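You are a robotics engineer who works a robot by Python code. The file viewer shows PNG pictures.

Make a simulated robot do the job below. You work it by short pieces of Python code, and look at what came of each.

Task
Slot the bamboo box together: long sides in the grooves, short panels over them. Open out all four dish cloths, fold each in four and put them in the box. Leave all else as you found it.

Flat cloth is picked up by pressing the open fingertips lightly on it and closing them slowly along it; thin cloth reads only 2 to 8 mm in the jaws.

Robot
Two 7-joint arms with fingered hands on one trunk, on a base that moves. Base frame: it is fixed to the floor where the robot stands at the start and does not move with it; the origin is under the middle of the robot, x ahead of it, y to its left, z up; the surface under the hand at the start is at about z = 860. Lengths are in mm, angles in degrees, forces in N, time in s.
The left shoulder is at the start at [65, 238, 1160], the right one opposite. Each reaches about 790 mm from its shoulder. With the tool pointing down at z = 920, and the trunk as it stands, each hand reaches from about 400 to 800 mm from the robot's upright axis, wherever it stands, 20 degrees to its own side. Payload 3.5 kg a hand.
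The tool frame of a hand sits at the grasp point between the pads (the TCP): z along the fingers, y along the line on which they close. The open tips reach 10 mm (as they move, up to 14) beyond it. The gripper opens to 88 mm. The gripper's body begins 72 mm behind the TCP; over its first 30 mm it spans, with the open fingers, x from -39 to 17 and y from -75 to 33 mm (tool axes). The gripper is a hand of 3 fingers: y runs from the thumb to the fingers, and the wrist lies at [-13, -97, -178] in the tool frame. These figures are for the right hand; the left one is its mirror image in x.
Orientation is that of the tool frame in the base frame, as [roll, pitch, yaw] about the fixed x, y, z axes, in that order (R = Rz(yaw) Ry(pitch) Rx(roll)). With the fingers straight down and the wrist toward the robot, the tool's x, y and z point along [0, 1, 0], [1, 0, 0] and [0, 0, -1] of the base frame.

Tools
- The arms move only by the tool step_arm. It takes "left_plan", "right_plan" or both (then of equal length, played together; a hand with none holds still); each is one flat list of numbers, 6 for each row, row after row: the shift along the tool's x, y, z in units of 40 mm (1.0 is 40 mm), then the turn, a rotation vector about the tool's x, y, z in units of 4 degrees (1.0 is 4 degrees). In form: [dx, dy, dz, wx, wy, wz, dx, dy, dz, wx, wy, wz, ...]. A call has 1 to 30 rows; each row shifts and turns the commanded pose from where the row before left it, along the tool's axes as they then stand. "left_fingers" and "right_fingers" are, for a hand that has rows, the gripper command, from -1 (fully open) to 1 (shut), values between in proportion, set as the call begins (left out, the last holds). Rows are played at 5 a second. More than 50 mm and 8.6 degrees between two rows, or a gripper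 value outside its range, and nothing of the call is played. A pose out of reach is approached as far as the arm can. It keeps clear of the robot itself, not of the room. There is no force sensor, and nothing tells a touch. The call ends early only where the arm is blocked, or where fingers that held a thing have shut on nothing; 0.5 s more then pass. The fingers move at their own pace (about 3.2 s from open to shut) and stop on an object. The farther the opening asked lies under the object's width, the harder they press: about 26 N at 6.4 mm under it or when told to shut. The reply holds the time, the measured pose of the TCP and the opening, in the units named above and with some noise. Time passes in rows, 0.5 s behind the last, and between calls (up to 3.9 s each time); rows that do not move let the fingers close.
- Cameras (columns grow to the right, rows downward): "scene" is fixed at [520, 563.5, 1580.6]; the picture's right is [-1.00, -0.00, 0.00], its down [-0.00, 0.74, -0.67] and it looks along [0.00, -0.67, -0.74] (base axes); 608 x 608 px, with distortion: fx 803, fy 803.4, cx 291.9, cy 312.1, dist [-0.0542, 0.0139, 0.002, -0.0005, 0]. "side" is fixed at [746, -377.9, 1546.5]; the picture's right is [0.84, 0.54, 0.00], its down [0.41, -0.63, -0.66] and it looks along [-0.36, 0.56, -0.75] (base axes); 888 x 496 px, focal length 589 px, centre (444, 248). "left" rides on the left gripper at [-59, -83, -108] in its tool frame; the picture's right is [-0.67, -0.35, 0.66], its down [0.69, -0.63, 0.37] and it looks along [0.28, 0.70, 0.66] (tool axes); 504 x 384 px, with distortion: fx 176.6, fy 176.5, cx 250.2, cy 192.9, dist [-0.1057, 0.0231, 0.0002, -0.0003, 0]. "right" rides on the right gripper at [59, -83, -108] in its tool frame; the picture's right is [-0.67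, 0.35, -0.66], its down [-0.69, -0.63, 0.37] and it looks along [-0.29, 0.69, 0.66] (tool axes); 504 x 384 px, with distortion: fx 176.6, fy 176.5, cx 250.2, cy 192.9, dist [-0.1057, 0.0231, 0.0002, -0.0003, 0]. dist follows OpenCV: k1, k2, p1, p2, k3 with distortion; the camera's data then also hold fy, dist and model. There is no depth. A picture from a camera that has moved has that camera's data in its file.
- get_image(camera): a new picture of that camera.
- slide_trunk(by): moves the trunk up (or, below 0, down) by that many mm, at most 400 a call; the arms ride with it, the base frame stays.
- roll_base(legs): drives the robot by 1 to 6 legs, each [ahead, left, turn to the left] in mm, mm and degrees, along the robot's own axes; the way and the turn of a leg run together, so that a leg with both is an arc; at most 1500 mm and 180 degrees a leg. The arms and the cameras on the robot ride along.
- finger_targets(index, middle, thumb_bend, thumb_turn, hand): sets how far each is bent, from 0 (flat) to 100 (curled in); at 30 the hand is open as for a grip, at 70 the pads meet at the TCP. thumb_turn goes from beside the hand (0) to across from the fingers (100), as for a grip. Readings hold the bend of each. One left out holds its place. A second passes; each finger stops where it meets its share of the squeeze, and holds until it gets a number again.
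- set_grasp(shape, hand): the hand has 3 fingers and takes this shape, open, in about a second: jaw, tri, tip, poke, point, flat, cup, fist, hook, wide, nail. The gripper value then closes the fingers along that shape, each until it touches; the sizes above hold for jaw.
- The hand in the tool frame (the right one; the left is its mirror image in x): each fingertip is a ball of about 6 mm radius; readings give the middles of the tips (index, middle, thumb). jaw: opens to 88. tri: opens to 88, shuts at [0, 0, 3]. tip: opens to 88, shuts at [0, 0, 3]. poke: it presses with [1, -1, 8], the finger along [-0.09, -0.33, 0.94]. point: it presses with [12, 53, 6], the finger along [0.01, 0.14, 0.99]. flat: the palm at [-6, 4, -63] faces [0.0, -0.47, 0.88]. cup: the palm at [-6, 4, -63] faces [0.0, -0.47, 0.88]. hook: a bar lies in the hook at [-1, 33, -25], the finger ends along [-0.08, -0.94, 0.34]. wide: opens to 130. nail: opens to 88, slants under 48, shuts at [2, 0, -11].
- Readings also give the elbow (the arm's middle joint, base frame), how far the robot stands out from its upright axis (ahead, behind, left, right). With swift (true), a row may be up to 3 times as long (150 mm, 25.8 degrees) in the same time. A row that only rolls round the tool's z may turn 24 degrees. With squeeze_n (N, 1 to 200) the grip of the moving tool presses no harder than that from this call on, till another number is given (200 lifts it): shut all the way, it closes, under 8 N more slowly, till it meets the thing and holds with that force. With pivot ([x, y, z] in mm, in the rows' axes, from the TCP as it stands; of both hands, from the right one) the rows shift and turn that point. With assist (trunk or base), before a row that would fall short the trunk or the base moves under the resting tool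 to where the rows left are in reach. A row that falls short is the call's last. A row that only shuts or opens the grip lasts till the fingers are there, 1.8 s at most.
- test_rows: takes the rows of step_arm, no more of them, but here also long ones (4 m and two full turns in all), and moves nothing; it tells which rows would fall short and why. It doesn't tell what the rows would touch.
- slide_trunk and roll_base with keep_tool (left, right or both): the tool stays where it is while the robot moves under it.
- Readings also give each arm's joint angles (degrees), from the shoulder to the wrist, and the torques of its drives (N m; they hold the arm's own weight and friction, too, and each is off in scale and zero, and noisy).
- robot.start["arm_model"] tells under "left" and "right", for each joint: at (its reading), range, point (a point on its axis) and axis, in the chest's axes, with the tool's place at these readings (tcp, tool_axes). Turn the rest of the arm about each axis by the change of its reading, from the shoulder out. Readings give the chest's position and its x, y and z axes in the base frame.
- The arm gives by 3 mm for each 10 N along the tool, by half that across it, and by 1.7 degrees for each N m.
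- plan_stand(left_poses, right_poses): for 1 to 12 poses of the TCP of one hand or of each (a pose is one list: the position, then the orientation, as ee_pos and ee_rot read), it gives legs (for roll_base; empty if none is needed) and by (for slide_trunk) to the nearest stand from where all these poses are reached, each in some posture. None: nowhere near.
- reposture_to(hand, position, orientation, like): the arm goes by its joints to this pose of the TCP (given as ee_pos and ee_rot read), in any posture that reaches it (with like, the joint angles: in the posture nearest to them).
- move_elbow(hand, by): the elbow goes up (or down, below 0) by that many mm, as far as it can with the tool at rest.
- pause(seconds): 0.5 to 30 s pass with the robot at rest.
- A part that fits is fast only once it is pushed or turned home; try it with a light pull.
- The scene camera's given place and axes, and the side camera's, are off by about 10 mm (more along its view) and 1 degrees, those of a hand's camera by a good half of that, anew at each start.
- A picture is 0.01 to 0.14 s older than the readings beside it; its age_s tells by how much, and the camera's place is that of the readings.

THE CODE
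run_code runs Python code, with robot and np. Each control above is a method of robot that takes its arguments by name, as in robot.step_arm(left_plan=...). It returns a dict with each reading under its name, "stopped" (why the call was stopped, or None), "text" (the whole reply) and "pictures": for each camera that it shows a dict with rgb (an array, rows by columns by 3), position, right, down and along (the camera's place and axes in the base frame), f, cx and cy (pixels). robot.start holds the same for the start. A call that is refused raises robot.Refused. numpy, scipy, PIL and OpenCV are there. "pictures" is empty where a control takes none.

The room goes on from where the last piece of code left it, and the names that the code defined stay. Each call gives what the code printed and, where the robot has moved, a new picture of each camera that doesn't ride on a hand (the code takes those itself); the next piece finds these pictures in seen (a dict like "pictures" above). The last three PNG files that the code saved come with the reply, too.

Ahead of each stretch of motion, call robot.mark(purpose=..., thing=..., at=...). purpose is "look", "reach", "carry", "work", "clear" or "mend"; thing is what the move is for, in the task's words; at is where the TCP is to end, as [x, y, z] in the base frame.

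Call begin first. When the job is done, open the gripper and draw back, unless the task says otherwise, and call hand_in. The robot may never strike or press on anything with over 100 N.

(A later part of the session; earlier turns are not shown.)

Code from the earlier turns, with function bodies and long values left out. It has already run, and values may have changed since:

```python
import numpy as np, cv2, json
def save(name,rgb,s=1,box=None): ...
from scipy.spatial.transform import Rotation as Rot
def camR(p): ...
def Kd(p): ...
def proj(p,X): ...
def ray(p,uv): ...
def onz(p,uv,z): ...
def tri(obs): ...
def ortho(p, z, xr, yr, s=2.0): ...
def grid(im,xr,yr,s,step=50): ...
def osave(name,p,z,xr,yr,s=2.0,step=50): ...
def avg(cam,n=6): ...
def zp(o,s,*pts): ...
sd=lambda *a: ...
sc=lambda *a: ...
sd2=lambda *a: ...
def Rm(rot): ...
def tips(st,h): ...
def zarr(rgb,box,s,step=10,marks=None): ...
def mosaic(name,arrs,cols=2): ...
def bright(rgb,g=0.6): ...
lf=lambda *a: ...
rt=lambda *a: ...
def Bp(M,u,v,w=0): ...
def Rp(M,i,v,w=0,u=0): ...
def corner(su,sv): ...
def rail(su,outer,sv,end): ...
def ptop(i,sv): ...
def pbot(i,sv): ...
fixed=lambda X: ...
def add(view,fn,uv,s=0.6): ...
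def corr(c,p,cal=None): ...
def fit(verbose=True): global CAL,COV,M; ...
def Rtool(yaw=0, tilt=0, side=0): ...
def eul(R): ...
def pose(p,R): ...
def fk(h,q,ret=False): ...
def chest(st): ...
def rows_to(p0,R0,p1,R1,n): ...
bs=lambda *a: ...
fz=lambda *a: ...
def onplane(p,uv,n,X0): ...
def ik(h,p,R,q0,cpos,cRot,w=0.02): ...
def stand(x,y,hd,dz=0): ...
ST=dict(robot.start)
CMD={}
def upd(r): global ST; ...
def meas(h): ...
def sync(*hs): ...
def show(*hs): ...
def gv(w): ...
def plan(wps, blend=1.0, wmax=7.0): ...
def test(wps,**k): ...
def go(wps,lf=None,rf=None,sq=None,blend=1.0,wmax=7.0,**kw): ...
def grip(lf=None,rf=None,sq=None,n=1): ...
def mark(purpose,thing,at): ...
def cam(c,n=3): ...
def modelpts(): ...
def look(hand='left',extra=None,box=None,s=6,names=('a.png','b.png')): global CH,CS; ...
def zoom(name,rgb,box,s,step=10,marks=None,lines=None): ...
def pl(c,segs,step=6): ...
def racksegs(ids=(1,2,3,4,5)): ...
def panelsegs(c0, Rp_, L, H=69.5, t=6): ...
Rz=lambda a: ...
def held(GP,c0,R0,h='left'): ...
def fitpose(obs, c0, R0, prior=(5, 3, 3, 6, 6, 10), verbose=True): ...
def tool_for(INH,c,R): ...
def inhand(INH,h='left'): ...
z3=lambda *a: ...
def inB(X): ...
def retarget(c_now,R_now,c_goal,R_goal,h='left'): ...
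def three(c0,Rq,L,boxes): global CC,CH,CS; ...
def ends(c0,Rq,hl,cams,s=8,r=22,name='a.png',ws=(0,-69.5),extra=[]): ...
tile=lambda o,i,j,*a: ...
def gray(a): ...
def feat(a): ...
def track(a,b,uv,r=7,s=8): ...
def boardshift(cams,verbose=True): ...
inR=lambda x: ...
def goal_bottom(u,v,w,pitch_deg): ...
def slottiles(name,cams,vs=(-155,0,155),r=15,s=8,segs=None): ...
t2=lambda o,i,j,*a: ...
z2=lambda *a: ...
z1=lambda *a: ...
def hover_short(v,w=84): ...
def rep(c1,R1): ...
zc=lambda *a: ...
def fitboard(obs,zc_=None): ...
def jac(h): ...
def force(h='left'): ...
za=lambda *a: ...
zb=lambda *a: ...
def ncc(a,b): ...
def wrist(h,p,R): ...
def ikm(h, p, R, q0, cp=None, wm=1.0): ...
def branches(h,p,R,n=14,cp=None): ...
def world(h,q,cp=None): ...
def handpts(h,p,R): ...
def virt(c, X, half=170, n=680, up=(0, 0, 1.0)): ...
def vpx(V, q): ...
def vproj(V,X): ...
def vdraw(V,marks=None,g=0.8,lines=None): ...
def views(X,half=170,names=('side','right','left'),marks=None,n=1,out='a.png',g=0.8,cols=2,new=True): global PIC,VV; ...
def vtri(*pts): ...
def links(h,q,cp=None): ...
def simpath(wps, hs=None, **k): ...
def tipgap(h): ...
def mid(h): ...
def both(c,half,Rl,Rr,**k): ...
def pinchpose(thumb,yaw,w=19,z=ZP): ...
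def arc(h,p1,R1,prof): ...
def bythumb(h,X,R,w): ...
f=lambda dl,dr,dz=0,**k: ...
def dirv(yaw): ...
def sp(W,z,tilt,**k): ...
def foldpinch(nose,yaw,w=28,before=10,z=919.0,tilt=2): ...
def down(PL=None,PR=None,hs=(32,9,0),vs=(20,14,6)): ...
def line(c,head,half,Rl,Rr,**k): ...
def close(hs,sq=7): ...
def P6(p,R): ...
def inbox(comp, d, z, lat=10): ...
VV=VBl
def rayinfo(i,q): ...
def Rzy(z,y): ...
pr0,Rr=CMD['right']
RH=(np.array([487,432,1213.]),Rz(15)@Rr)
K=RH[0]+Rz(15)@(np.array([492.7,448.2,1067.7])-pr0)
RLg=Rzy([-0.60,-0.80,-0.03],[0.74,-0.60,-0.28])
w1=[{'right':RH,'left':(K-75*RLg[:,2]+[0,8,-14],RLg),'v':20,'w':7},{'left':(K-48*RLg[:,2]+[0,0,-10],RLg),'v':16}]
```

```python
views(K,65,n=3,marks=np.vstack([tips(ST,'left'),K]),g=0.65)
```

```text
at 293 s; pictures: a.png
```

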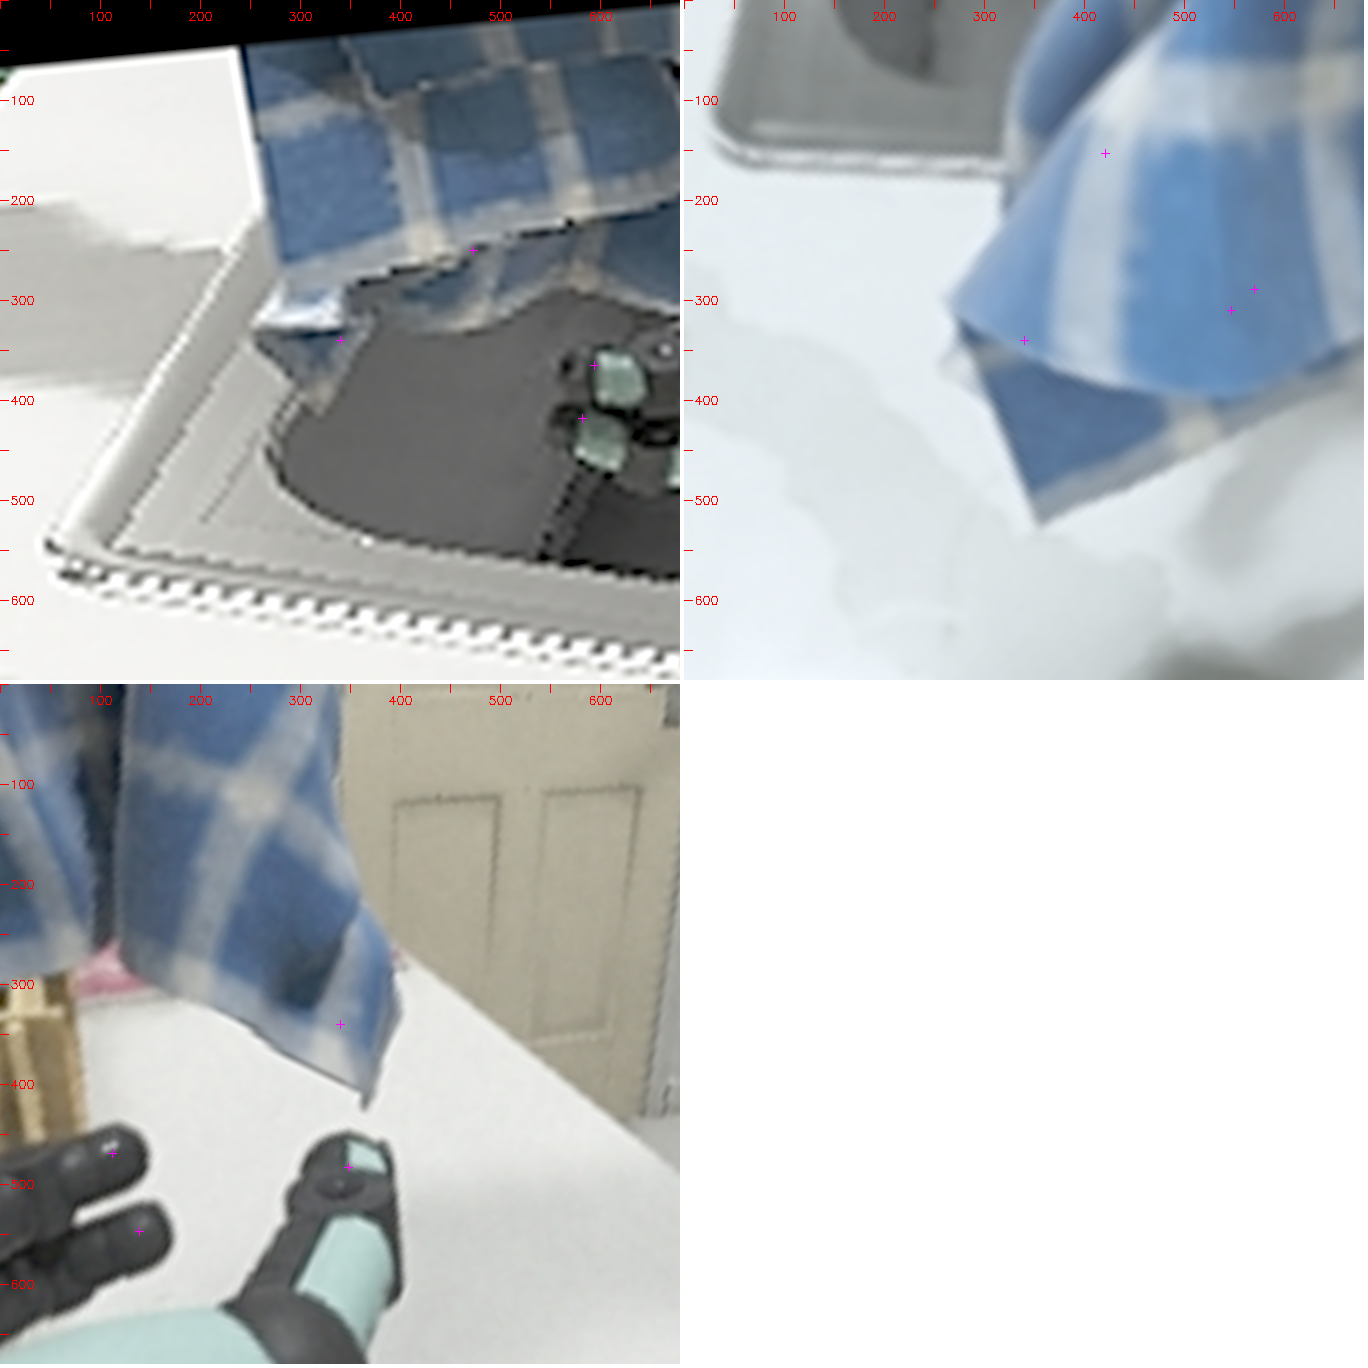

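```python
print(K,RLg)
show()
```

```text
[ 438.84264048  448.29106269 1068.7       ] [[-0.20757145  0.77281162 -0.59973018]
 [ 0.19165092 -0.56907417 -0.79964024]
 [-0.95926223 -0.28092132 -0.02998651]]
left pos [467.5, 485.9, 1060.9] rot [-95.8, 73.7, 137.8] w 28.5 err [-0.1 -0.8  0.8] q [48.0, 23.0, -23.0, 51.0, 145.0, -97.0, 42.0] tips [[-5.1, 20.5, 2.9], [9.4, 20.6, 2.9], [-0.3, -21.1, 2.9]]
right pos [486.7, 431.5, 1214.0] rot [170.3, -0.4, -163.1] w 0.0 err [-0.3 -0.5  1. ] q [80.0, 26.0, -37.0, 60.0, 137.0, -107.0, -19.0] tips [[4.9, 2.6, 4.0], [-9.6, 2.7, 4.1], [0.2, -10.9, 3.9]]
t 293.3 base [-34.1, 381.1, 5.0] chest [-50.1, 379.9, 1281.7]
at 293 s; pictures: none, as the robot has not moved
```

```python
views(K,half=70,n=3,marks=[K])
```

```text
at 293 s; pictures: a.png
```

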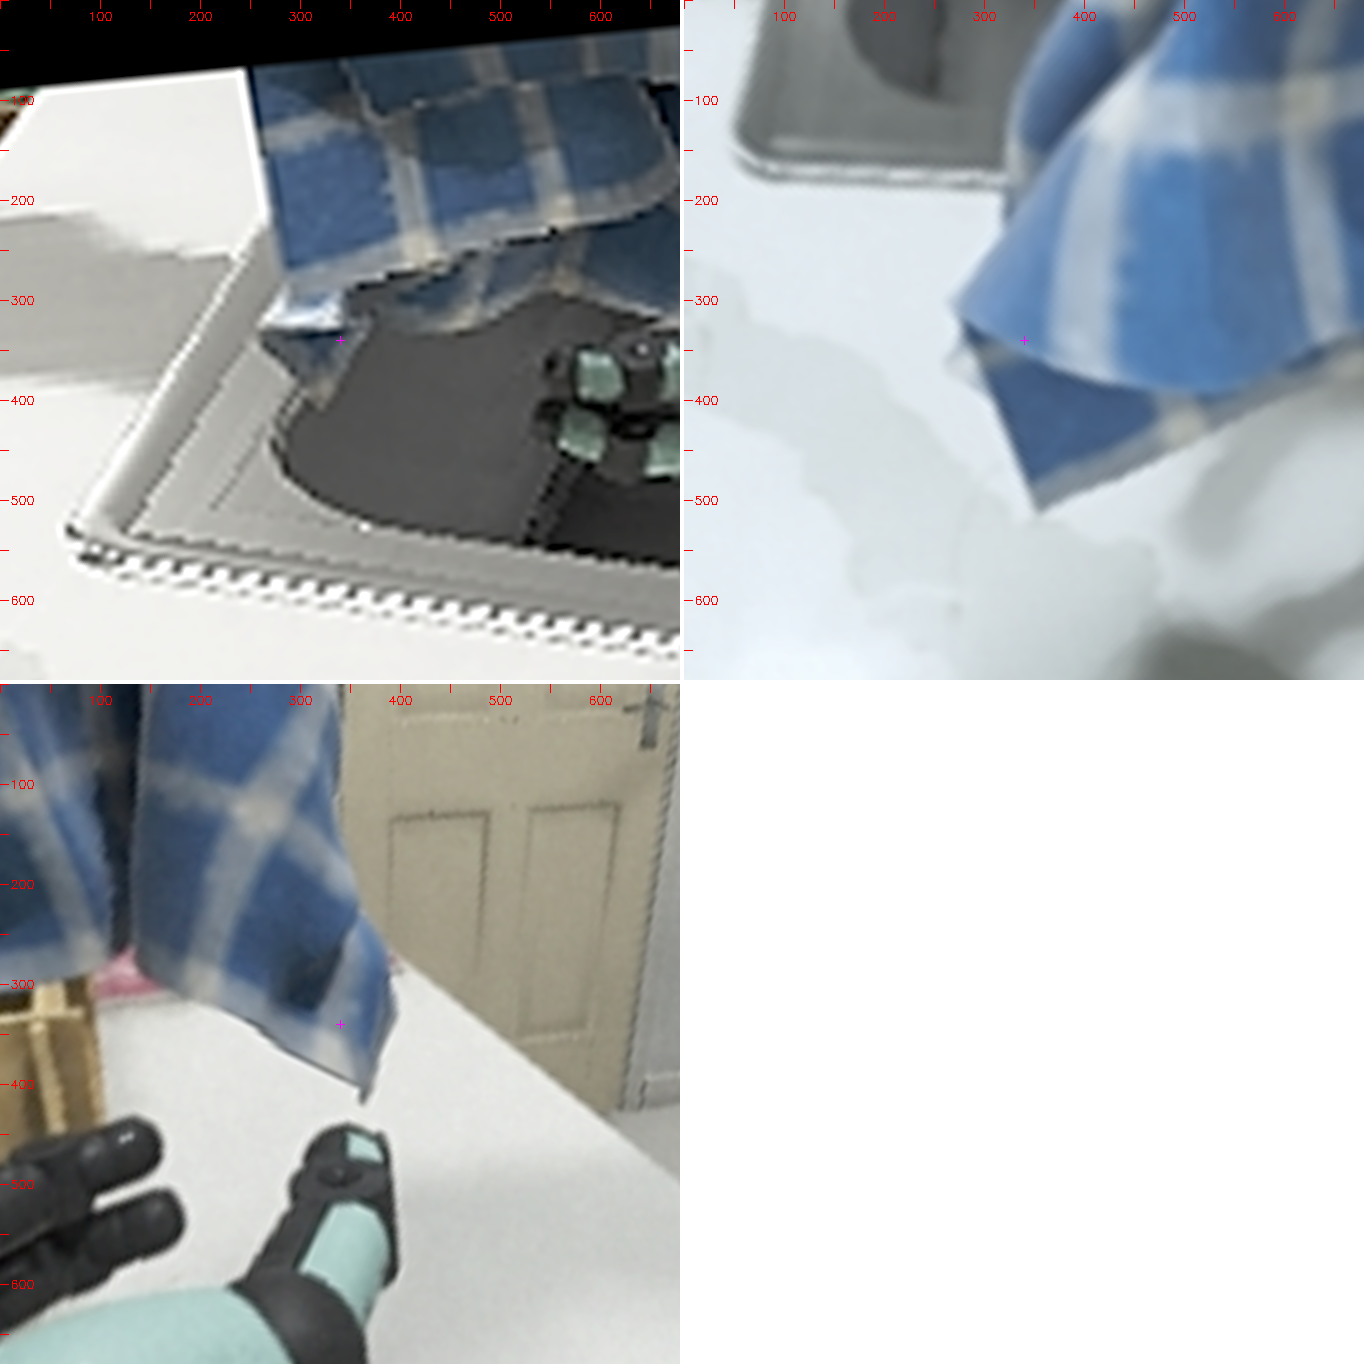

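```python
for nm,pts in dict(tip=[(0,(318,412)),(2,(362,419))],tip3=[(0,(318,412)),(2,(362,419)),(1,(266,368))],e1=[(0,(260,333)),(2,(396,325))],e2=[(0,(365,322)),(2,(265,355))]).items():
    X,e=vtri(*pts); print(nm,X,e,'tool',(RLg.T@(X-K)).round(1))
print(CMD['left'][0], RLg.T@(CMD['left'][0]-K))
```

```text
tip [ 433.9  449.  1050.2] [[0.1, 0.1], [0.2, 0.1]] tool [18.9  1.   3. ]
tip3 [ 429.9  449.  1050.1] [[-2.2, -0.6], [2.2, 3.6], [2.9, 4.4]] tool [19.8 -2.1  5.4]
e1 [ 424.2  443.1 1069.3] [[0.5, 0.6], [1.1, 0.6]] tool [ 1.5 -8.5 12.9]
e2 [ 449.4  449.8 1070.6] [[3.0, 2.5], [5.4, 3.5]] tool [-3.7  6.8 -7.6]
[ 467.62968922  486.67379435 1060.13935244] [  9.59262226   2.80921324 -47.70013491]
at 293 s; pictures: none, as the robot has not moved
```

```python
Kt=K+RLg@np.array([2.5,-2,0])
mark('reach','blue dish cloth corner',Kt)
go([dict(left=(Kt+RLg@np.array([3,0,-18]),RLg),v=16),dict(left=(Kt,RLg),v=9)])
show('left')
views(Kt,half=60,n=2)
```

```text
left pos [436.3, 449.7, 1068.2] rot [-96.1, 73.6, 137.1] w 28.5 err [-0.5 -0.2  1.3] q [42.0, 23.0, -24.0, 66.0, 139.0, -89.0, 47.0] tips [[-5.1, 20.5, 2.9], [9.4, 20.6, 2.9], [-0.3, -21.1, 2.9]]
t 294.8 base [-34.1, 381.1, 5.0] chest [-50.6, 379.9, 1281.7]
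at 295 s; pictures: scene, side, a.png
```

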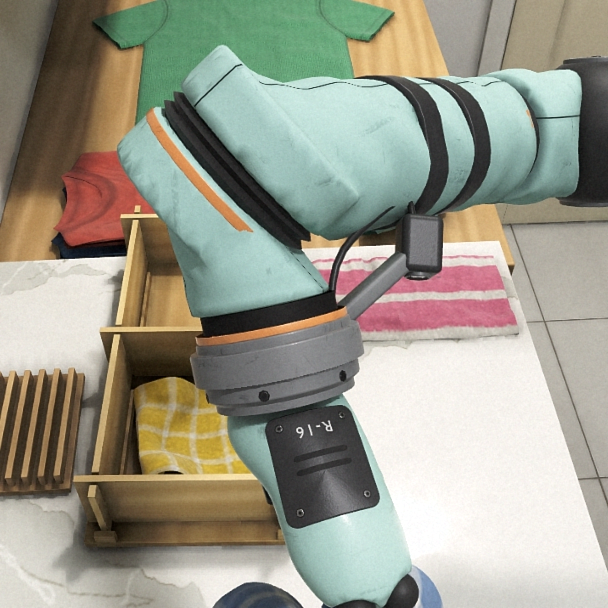

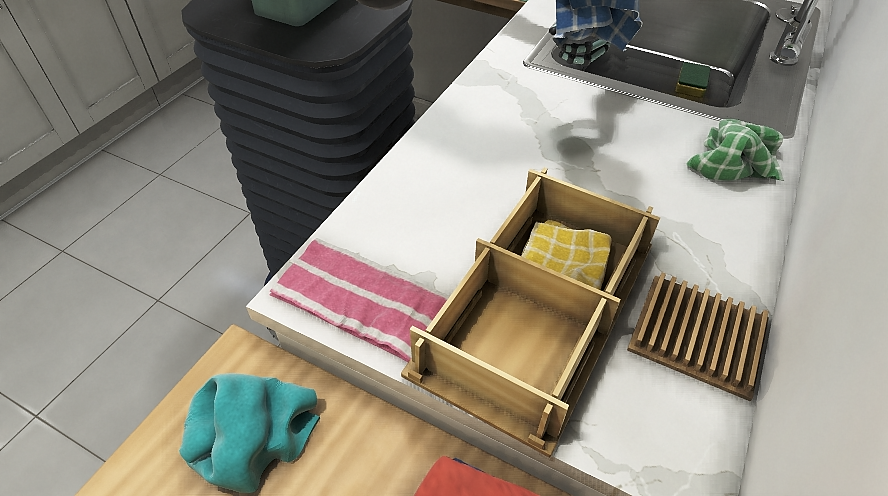

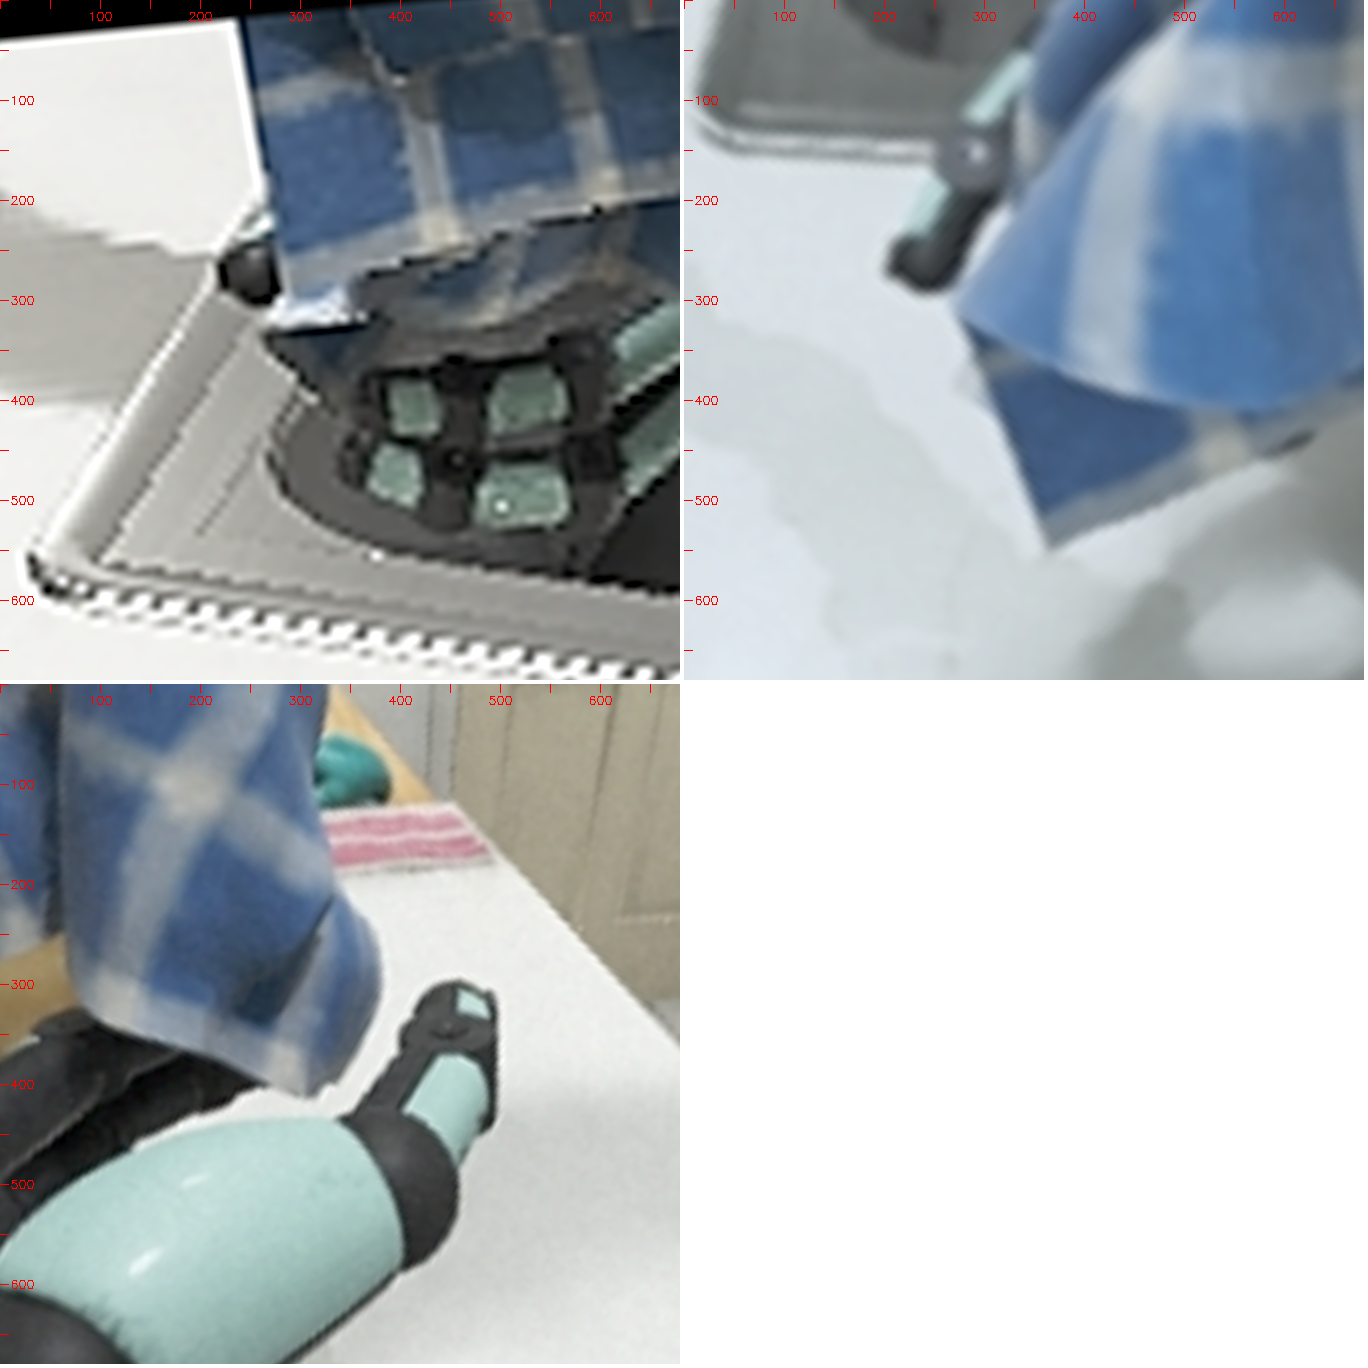

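```python
close(['left'],sq=7)
show('left')
views(Kt,half=60,n=2)
```

```text
gap [8.6] 297.0
left pos [436.4, 449.9, 1068.2] rot [-96.1, 73.6, 137.1] w 0.0 err [-0.4 -0.   1.3] q [42.0, 23.0, -24.0, 66.0, 139.0, -89.0, 47.0] tips [[-5.3, 3.7, 4.3], [8.8, 2.9, 3.4], [0.9, -5.3, 3.6]]
t 297.0 base [-34.1, 381.1, 5.0] chest [-50.6, 379.9, 1281.7]
at 297 s; pictures: scene, side, a.png
```

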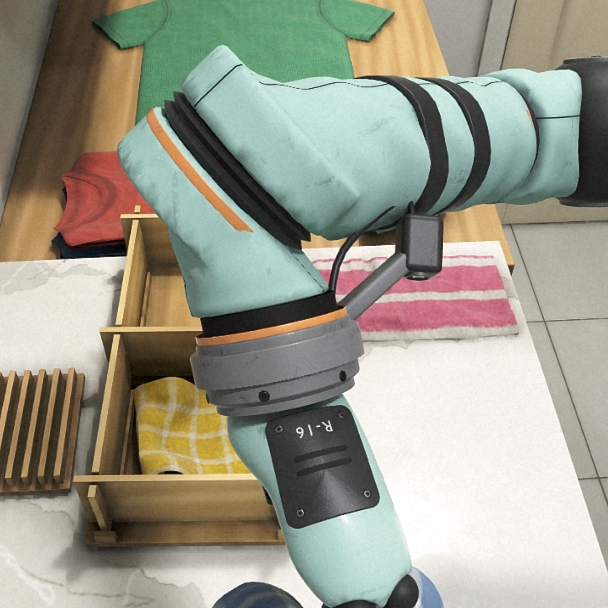

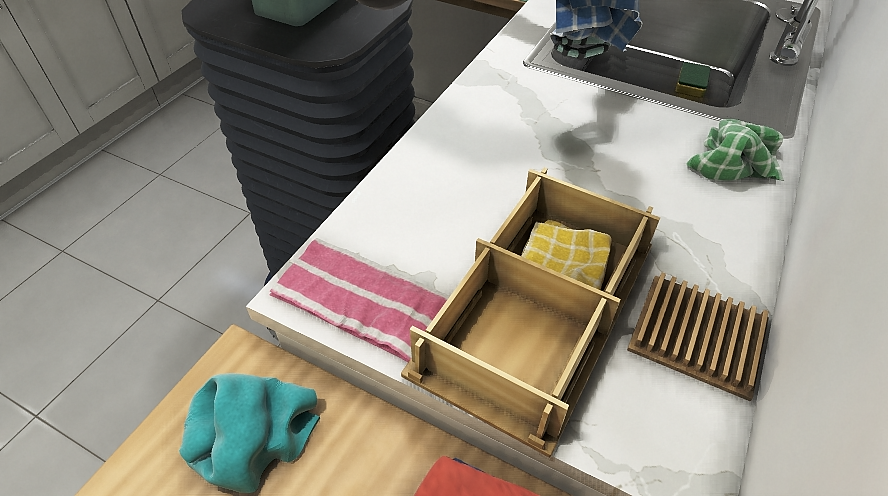

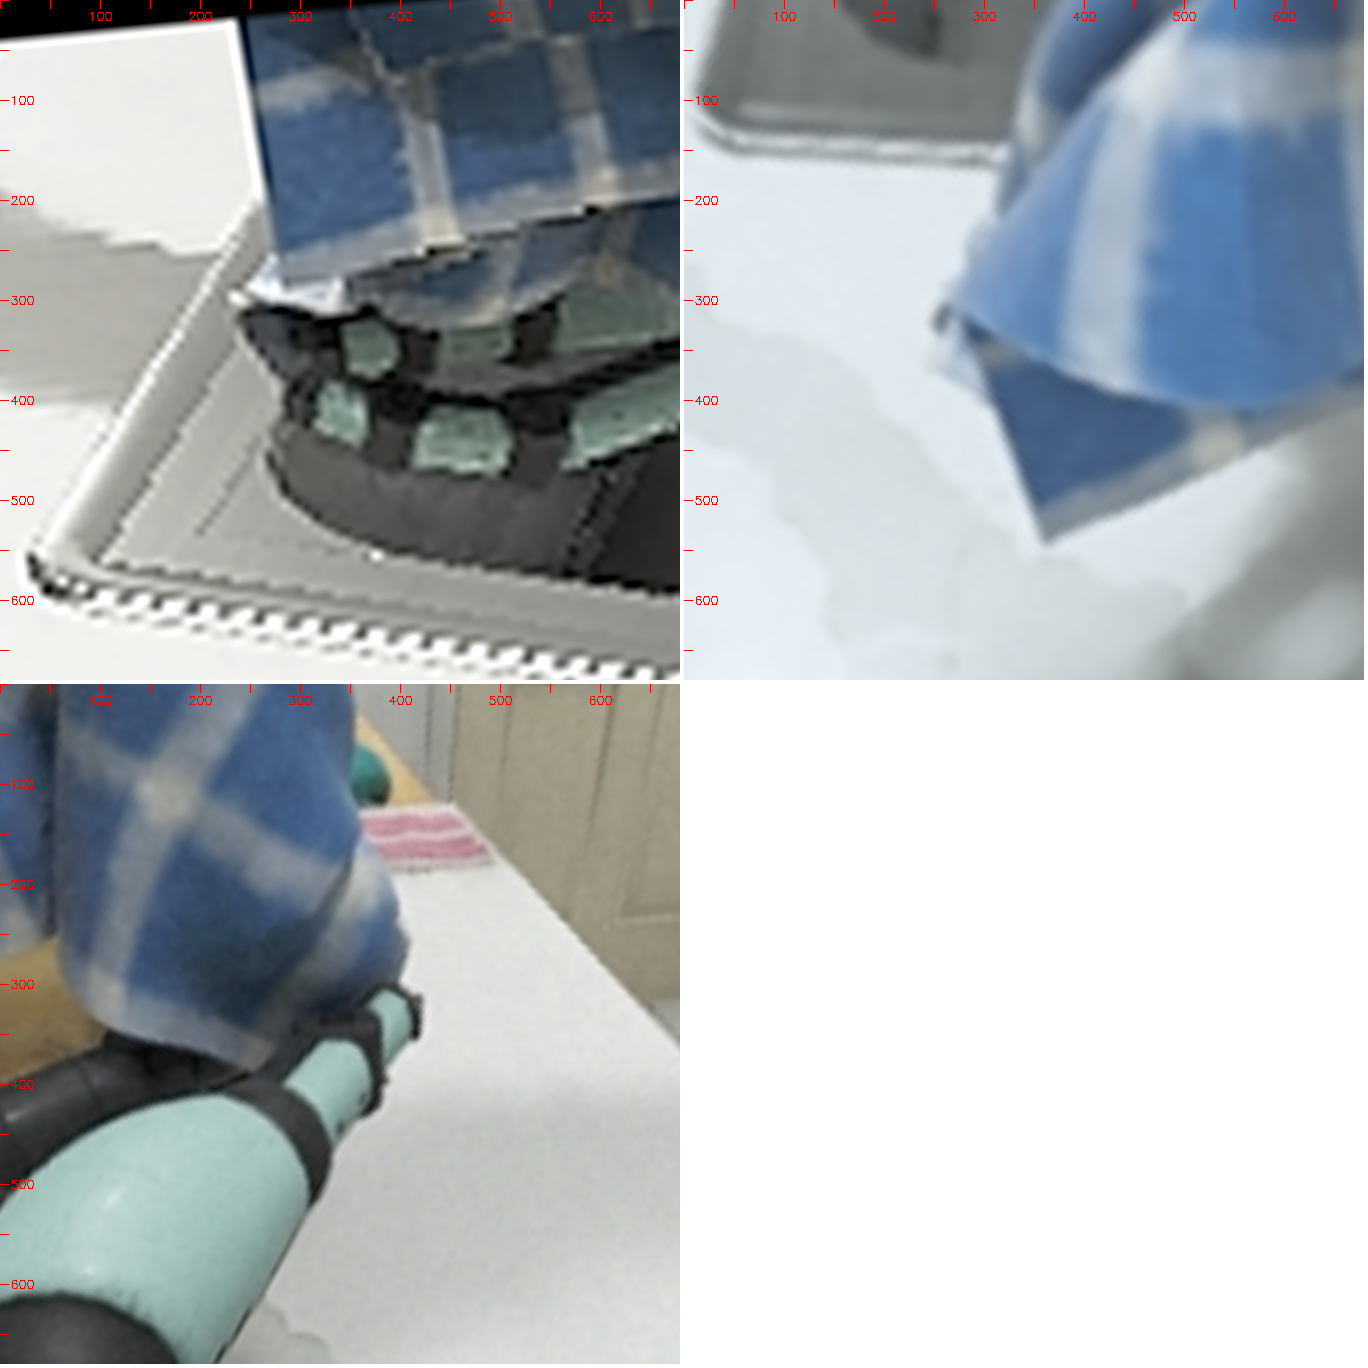

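```python
from scipy.spatial.transform import Slerp
def sl(Ra,Rb,t): return Slerp([0,1],Rot.from_matrix([Ra,Rb]))(t).as_matrix()
A=lambda *a: np.array(a,float)
RL1=Rtool(0,10); RRw=Rtool(8,0,88); RR0=CMD['right'][1]
w1=[dict(left=(A(450,458,1090),sl(RLg,RL1,.08)),right=(A(472,348,1172),sl(RR0,RRw,.15)),v=28),
    dict(left=(A(470,465,1150),sl(RLg,RL1,.42)),right=(A(474,335,1128),sl(RR0,RRw,.35)),v=22)]
w2=[dict(left=(A(485,458,1200),sl(RLg,RL1,.7)),right=(A(478,320,1115),sl(RR0,RRw,.5)),v=14),
    dict(left=(A(500,440,1265),RL1),right=(A(490,255,1085),RRw),v=25)]
test(w1+w2); simpath(w1+w2)
```

```text
22 rows: every row is in reach
left lowest elbow [ 188.  720. 1091.] min wrist z 1094.0 max err 0.0 end q [  89.   34.  -52.   95.   87. -114.  102.]
right lowest elbow [ 151.  -39. 1084.] min wrist z 1078.0 max err 0.0 end q [ 21.  44. -21.  89. 142. -41.  16.]
at 297 s; pictures: scene, side
```

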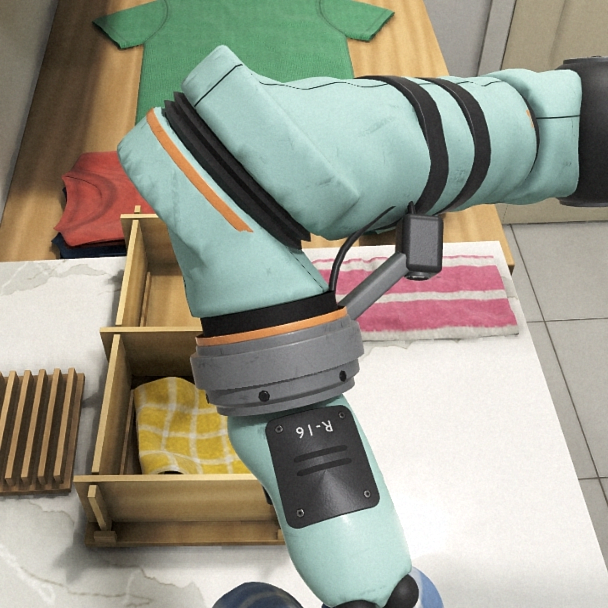

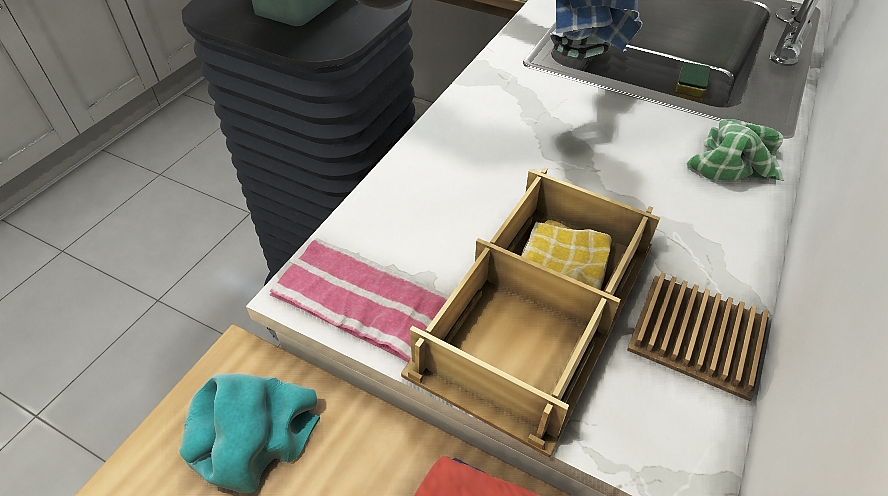

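```python
mark('work','blue dish cloth (open out)',(500,440,1265))
go(w1); print(tipgap('left'),tipgap('right'))
go(w2,rf=gv(24)); print(tipgap('left'),tipgap('right'))
show()
views(A(500,430,1090),half=190,n=2)
```

```text
8.7 13.6
8.7 36.8
left pos [498.6, 438.0, 1266.7] rot [169.9, -0.1, 89.9] w 0.0 err [-1.4 -2.   1.7] q [91.0, 36.0, -55.0, 96.0, 88.0, -112.0, 104.0] tips [[-4.6, 4.3, 4.3], [8.3, 2.5, 3.1], [0.9, -5.3, 3.6]]
right pos [489.7, 254.5, 1086.3] rot [170.9, -88.1, 106.9] w 23.4 err [-0.3 -0.5  1.3] q [21.0, 45.0, -21.0, 90.0, 142.0, -41.0, 17.0] tips [[5.7, 17.9, 3.4], [-8.9, 18.2, 4.0], [0.0, -18.8, 3.4]]
t 303.7 base [-34.1, 381.1, 5.0] chest [-51.3, 378.1, 1280.4]
at 307 s; pictures: scene, side, a.png
```

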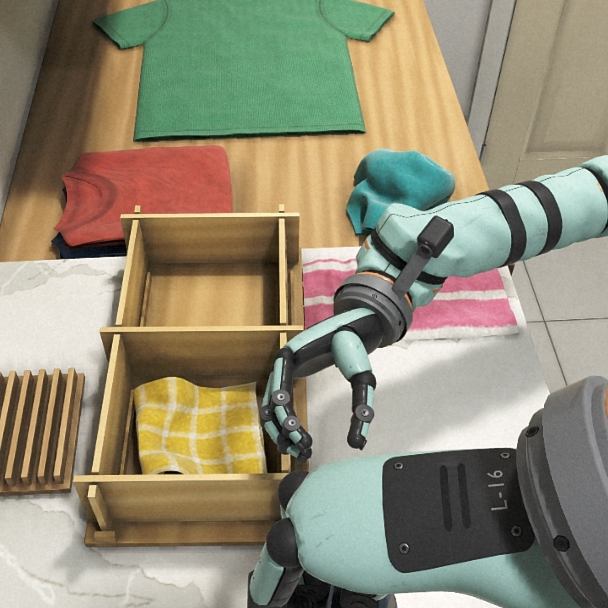

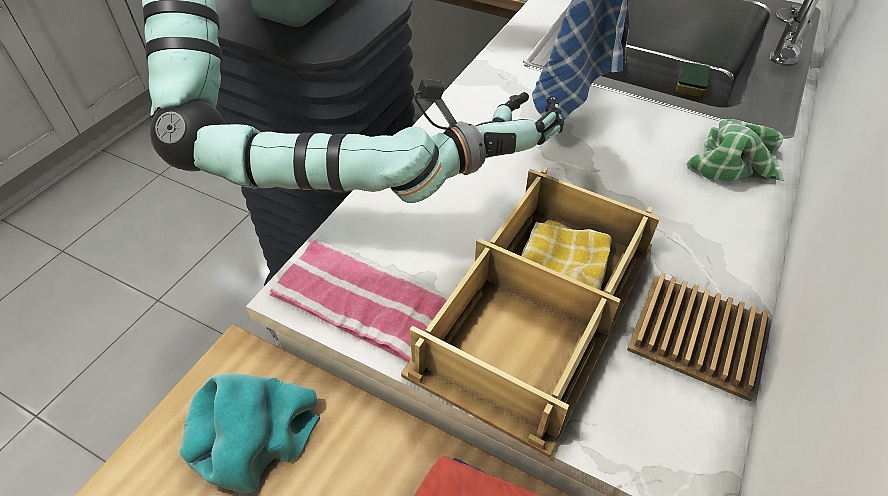

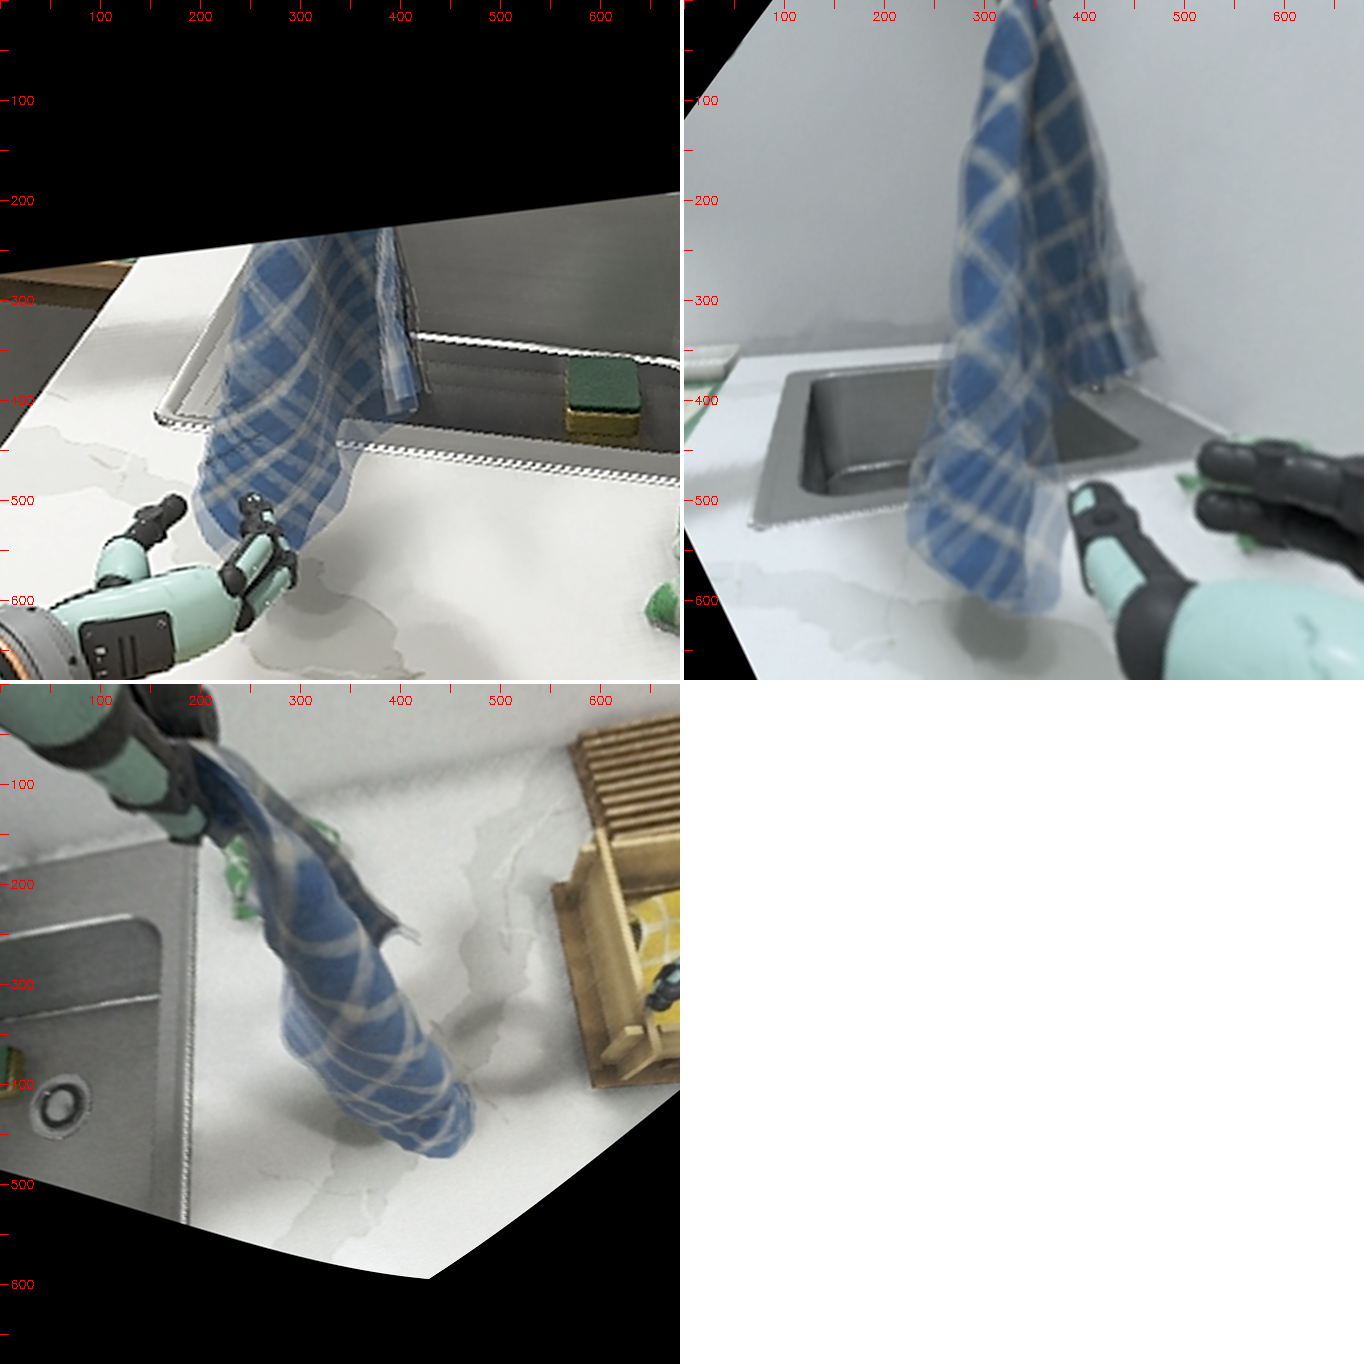

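```python
views(A(520,425,1075),half=130,n=1)
```

```text
at 309 s; pictures: a.png
```

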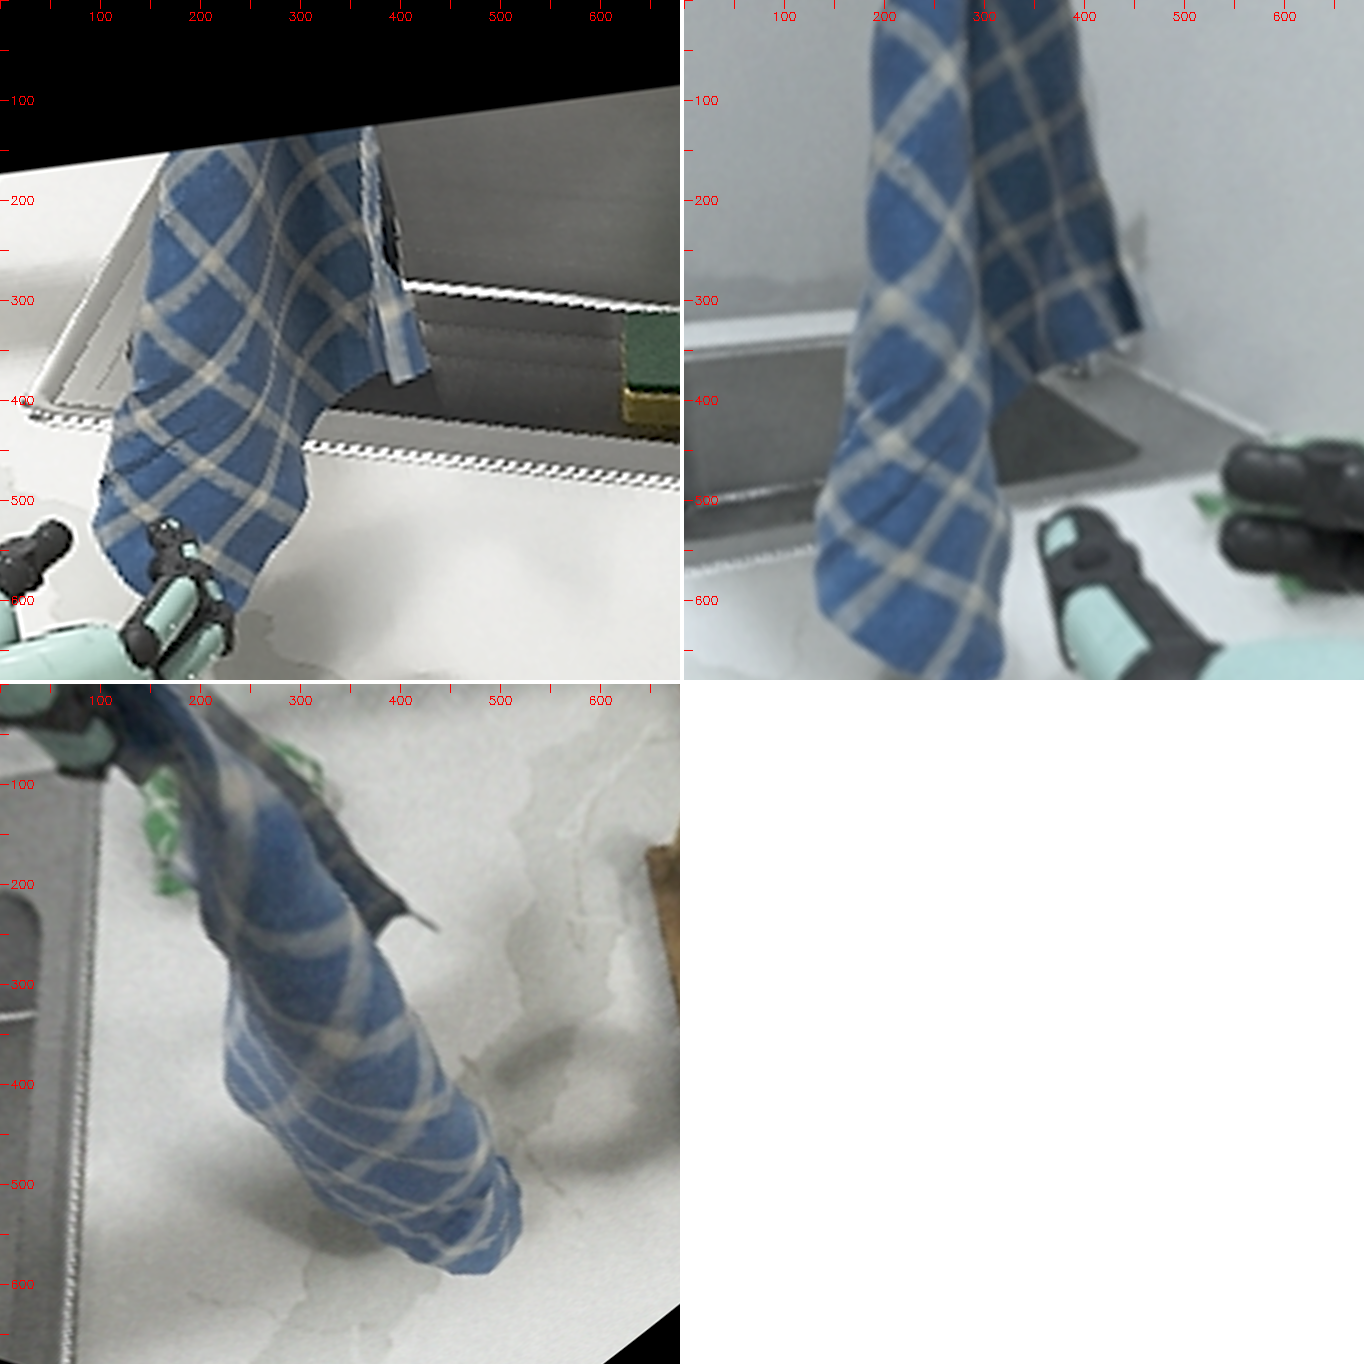

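```python
X,e=vtri((0,(428,372)),(1,(472,330)),(2,(438,247))); print(X,e)
print(vtri((0,(393,385)),(1,(472,330)),(2,(438,247))))
views(X+[0,0,20],half=60,n=1)
```

```text
[ 557.8  388.9 1084.1] [[-4.3, 1.3], [0.4, -0.3], [-3.7, -1.1]]
(array([ 552.7,  384.5, 1084.4]), [[1.1, -0.6], [-0.2, 1.3], [0.4, -0.8]])
at 309 s; pictures: a.png
```

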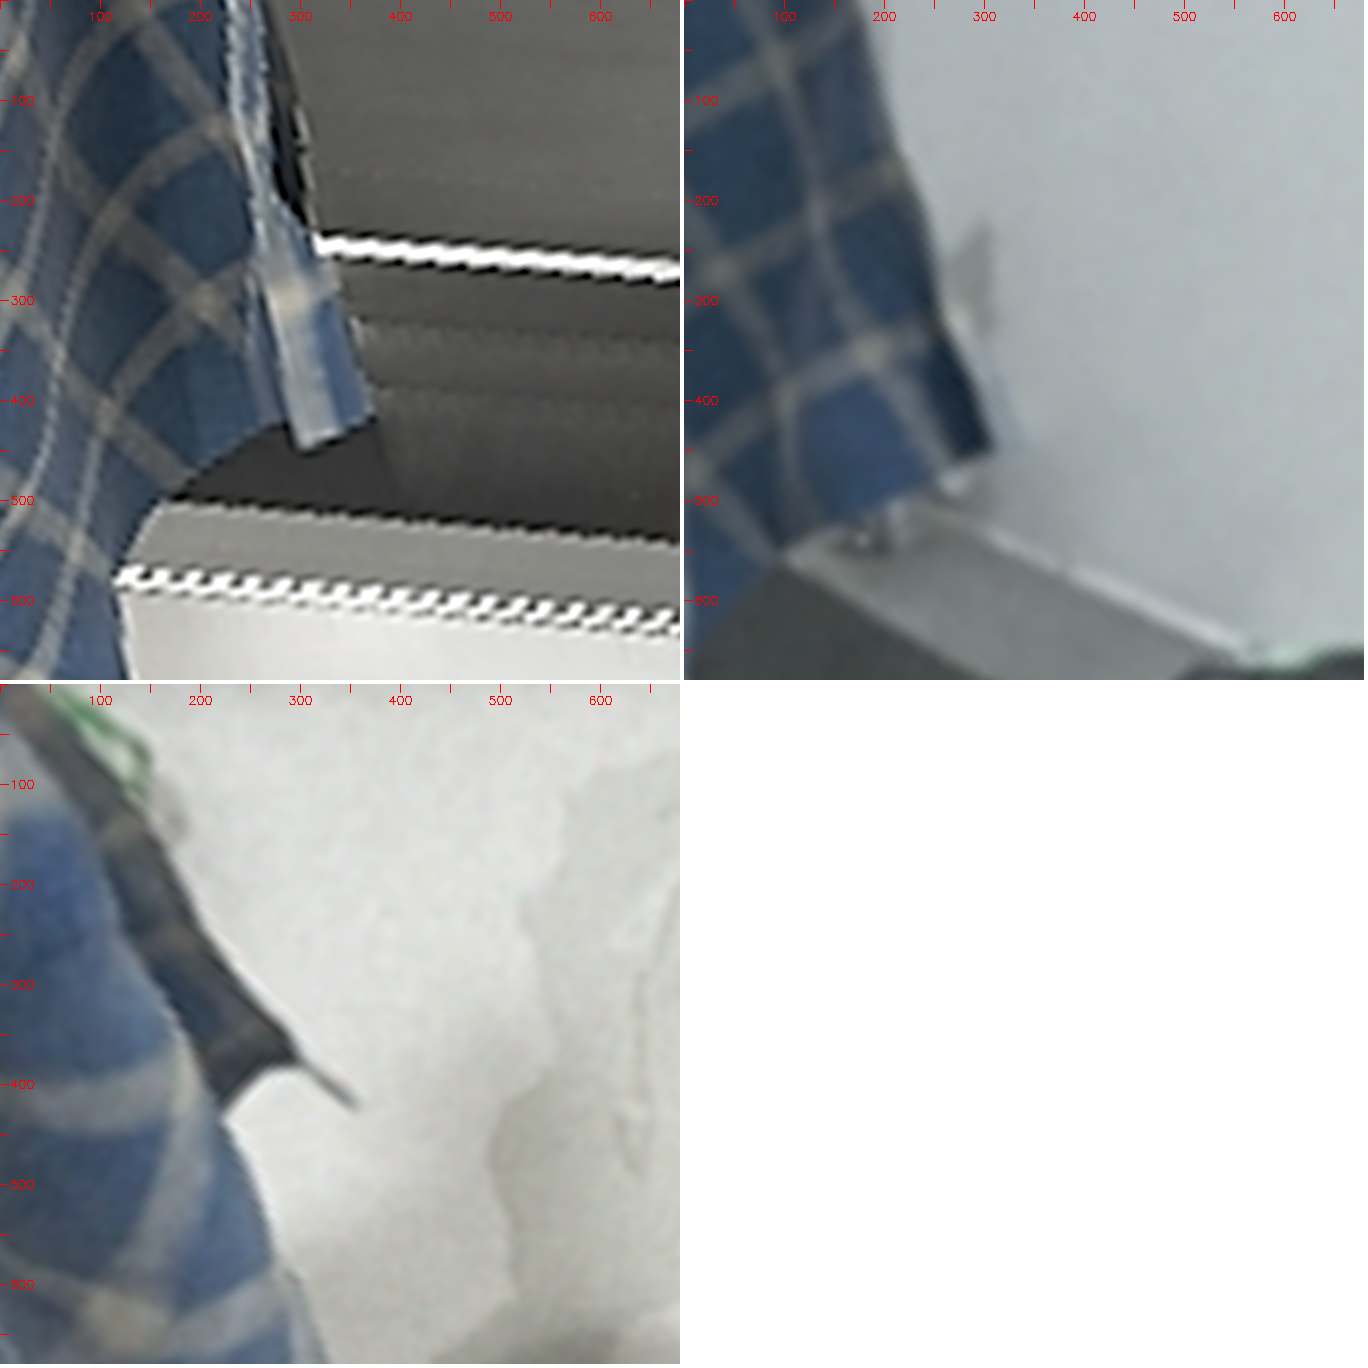

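```python
T0,e=vtri((0,(303,450)),(1,(345,452)),(2,(358,423))); print('tip',T0,e)
B0,e=vtri((0,(378,415)),(1,(310,452)),(2,(300,378))); print('base',B0,e)
U0,e=vtri((0,(270,305)),(1,(278,315))); print('edge up1',U0,e)
U1,e=vtri((0,(335,280)),(1,(255,320))); print('base up1',U1,e)
C1,e=vtri((0,(205,300)),(1,(185,352))); print('cross',C1,e)
C2,e=vtri((0,(105,420)),(1,(20,465))); print('cross2',C2,e)
C3,e=vtri((0,(170,500)),(1,(100,555))); print('edge2',C3,e)
C4,e=vtri((0,(222,125)),(1,(215,180))); print('edge up2',C4,e)
```

```text
tip [ 553.5  383.9 1084.4] [[1.0, -0.2], [-0.6, 1.5], [0.2, -1.1]]
base [ 560.6  398.6 1082.9] [[-1.4, 0.2], [0.9, -2.0], [-0.3, 1.5]]
edge up1 [ 545.3  388.4 1109.6] [[0.0, 0.1], [-0.1, -0.0]]
base up1 [ 551.6  409.9 1104.8] [[-0.0, -0.4], [0.4, 0.1]]
cross [ 531.2  397.1 1103.5] [[0.1, 0.5], [-0.5, -0.1]]
cross2 [ 507.4  403.8 1079. ] [[-0.6, -4.3], [4.1, 0.5]]
edge2 [ 520.4  404.2 1062. ] [[-0.2, -3.3], [2.9, 0.5]]
edge up2 [ 535.9  398.3 1135.5] [[0.6, 2.8], [-2.6, -0.4]]
at 309 s; pictures: none, as the robot has not moved
```

```python
for q,z in (((270,378),1081),((245,400),1076),((225,425),1071)):
    p,uv=vpx(VV[2],q); print(q,onz(p,np.array(uv),z).round(1))
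for a,b,c in (((290,422),(250,475),(270,378)),((230,450),(170,515),(232,415))):
    print(vtri((0,a),(1,b),(2,c)), vtri((1,b),(2,c)))
RRg=Rzy([0.38,0.925,-0.04],[0.88,-0.36,0.28])
Pp=T0+14*np.array([-0.305,0.167,0.937])+11*np.array([0.433,0.897,-0.09])
Kr=Pp+RRg@A(0,3,-1); print(Kr)
wp=[dict(right=(Kr+RRg@A(0,0,-45),RRg),v=30),dict(right=(Kr,RRg),v=10)]
test(wp); simpath(wp)
```

```text
(270, 378) [ 563.3  402.4 1081. ]
(245, 400) [ 561.2  407.3 1076. ]
(225, 425) [ 558.4  411.2 1071. ]
(array([ 550.6,  400.9, 1081.9]), [[3.8, -0.8], [0.2, -3.6], [5.3, 4.6]]) (array([ 554.7,  404.2, 1080.7]), [[1.2, -4.5], [2.4, 4.4]])
(array([ 540.3,  406.5, 1074.7]), [[5.8, -2.5], [1.4, -5.0], [8.4, 6.9]]) (array([ 545.4,  411.7, 1074.5]), [[1.8, -6.8], [3.9, 6.6]])
[ 556.28823549  394.11846049 1097.41431531]
11 rows: every row is in reach
right lowest elbow [ 204.   58. 1060.] min wrist z 1065.0 max err 0.0 end q [ 33.  27. -40.  89. 116.  20. -12.]
at 309 s; pictures: scene, side
```

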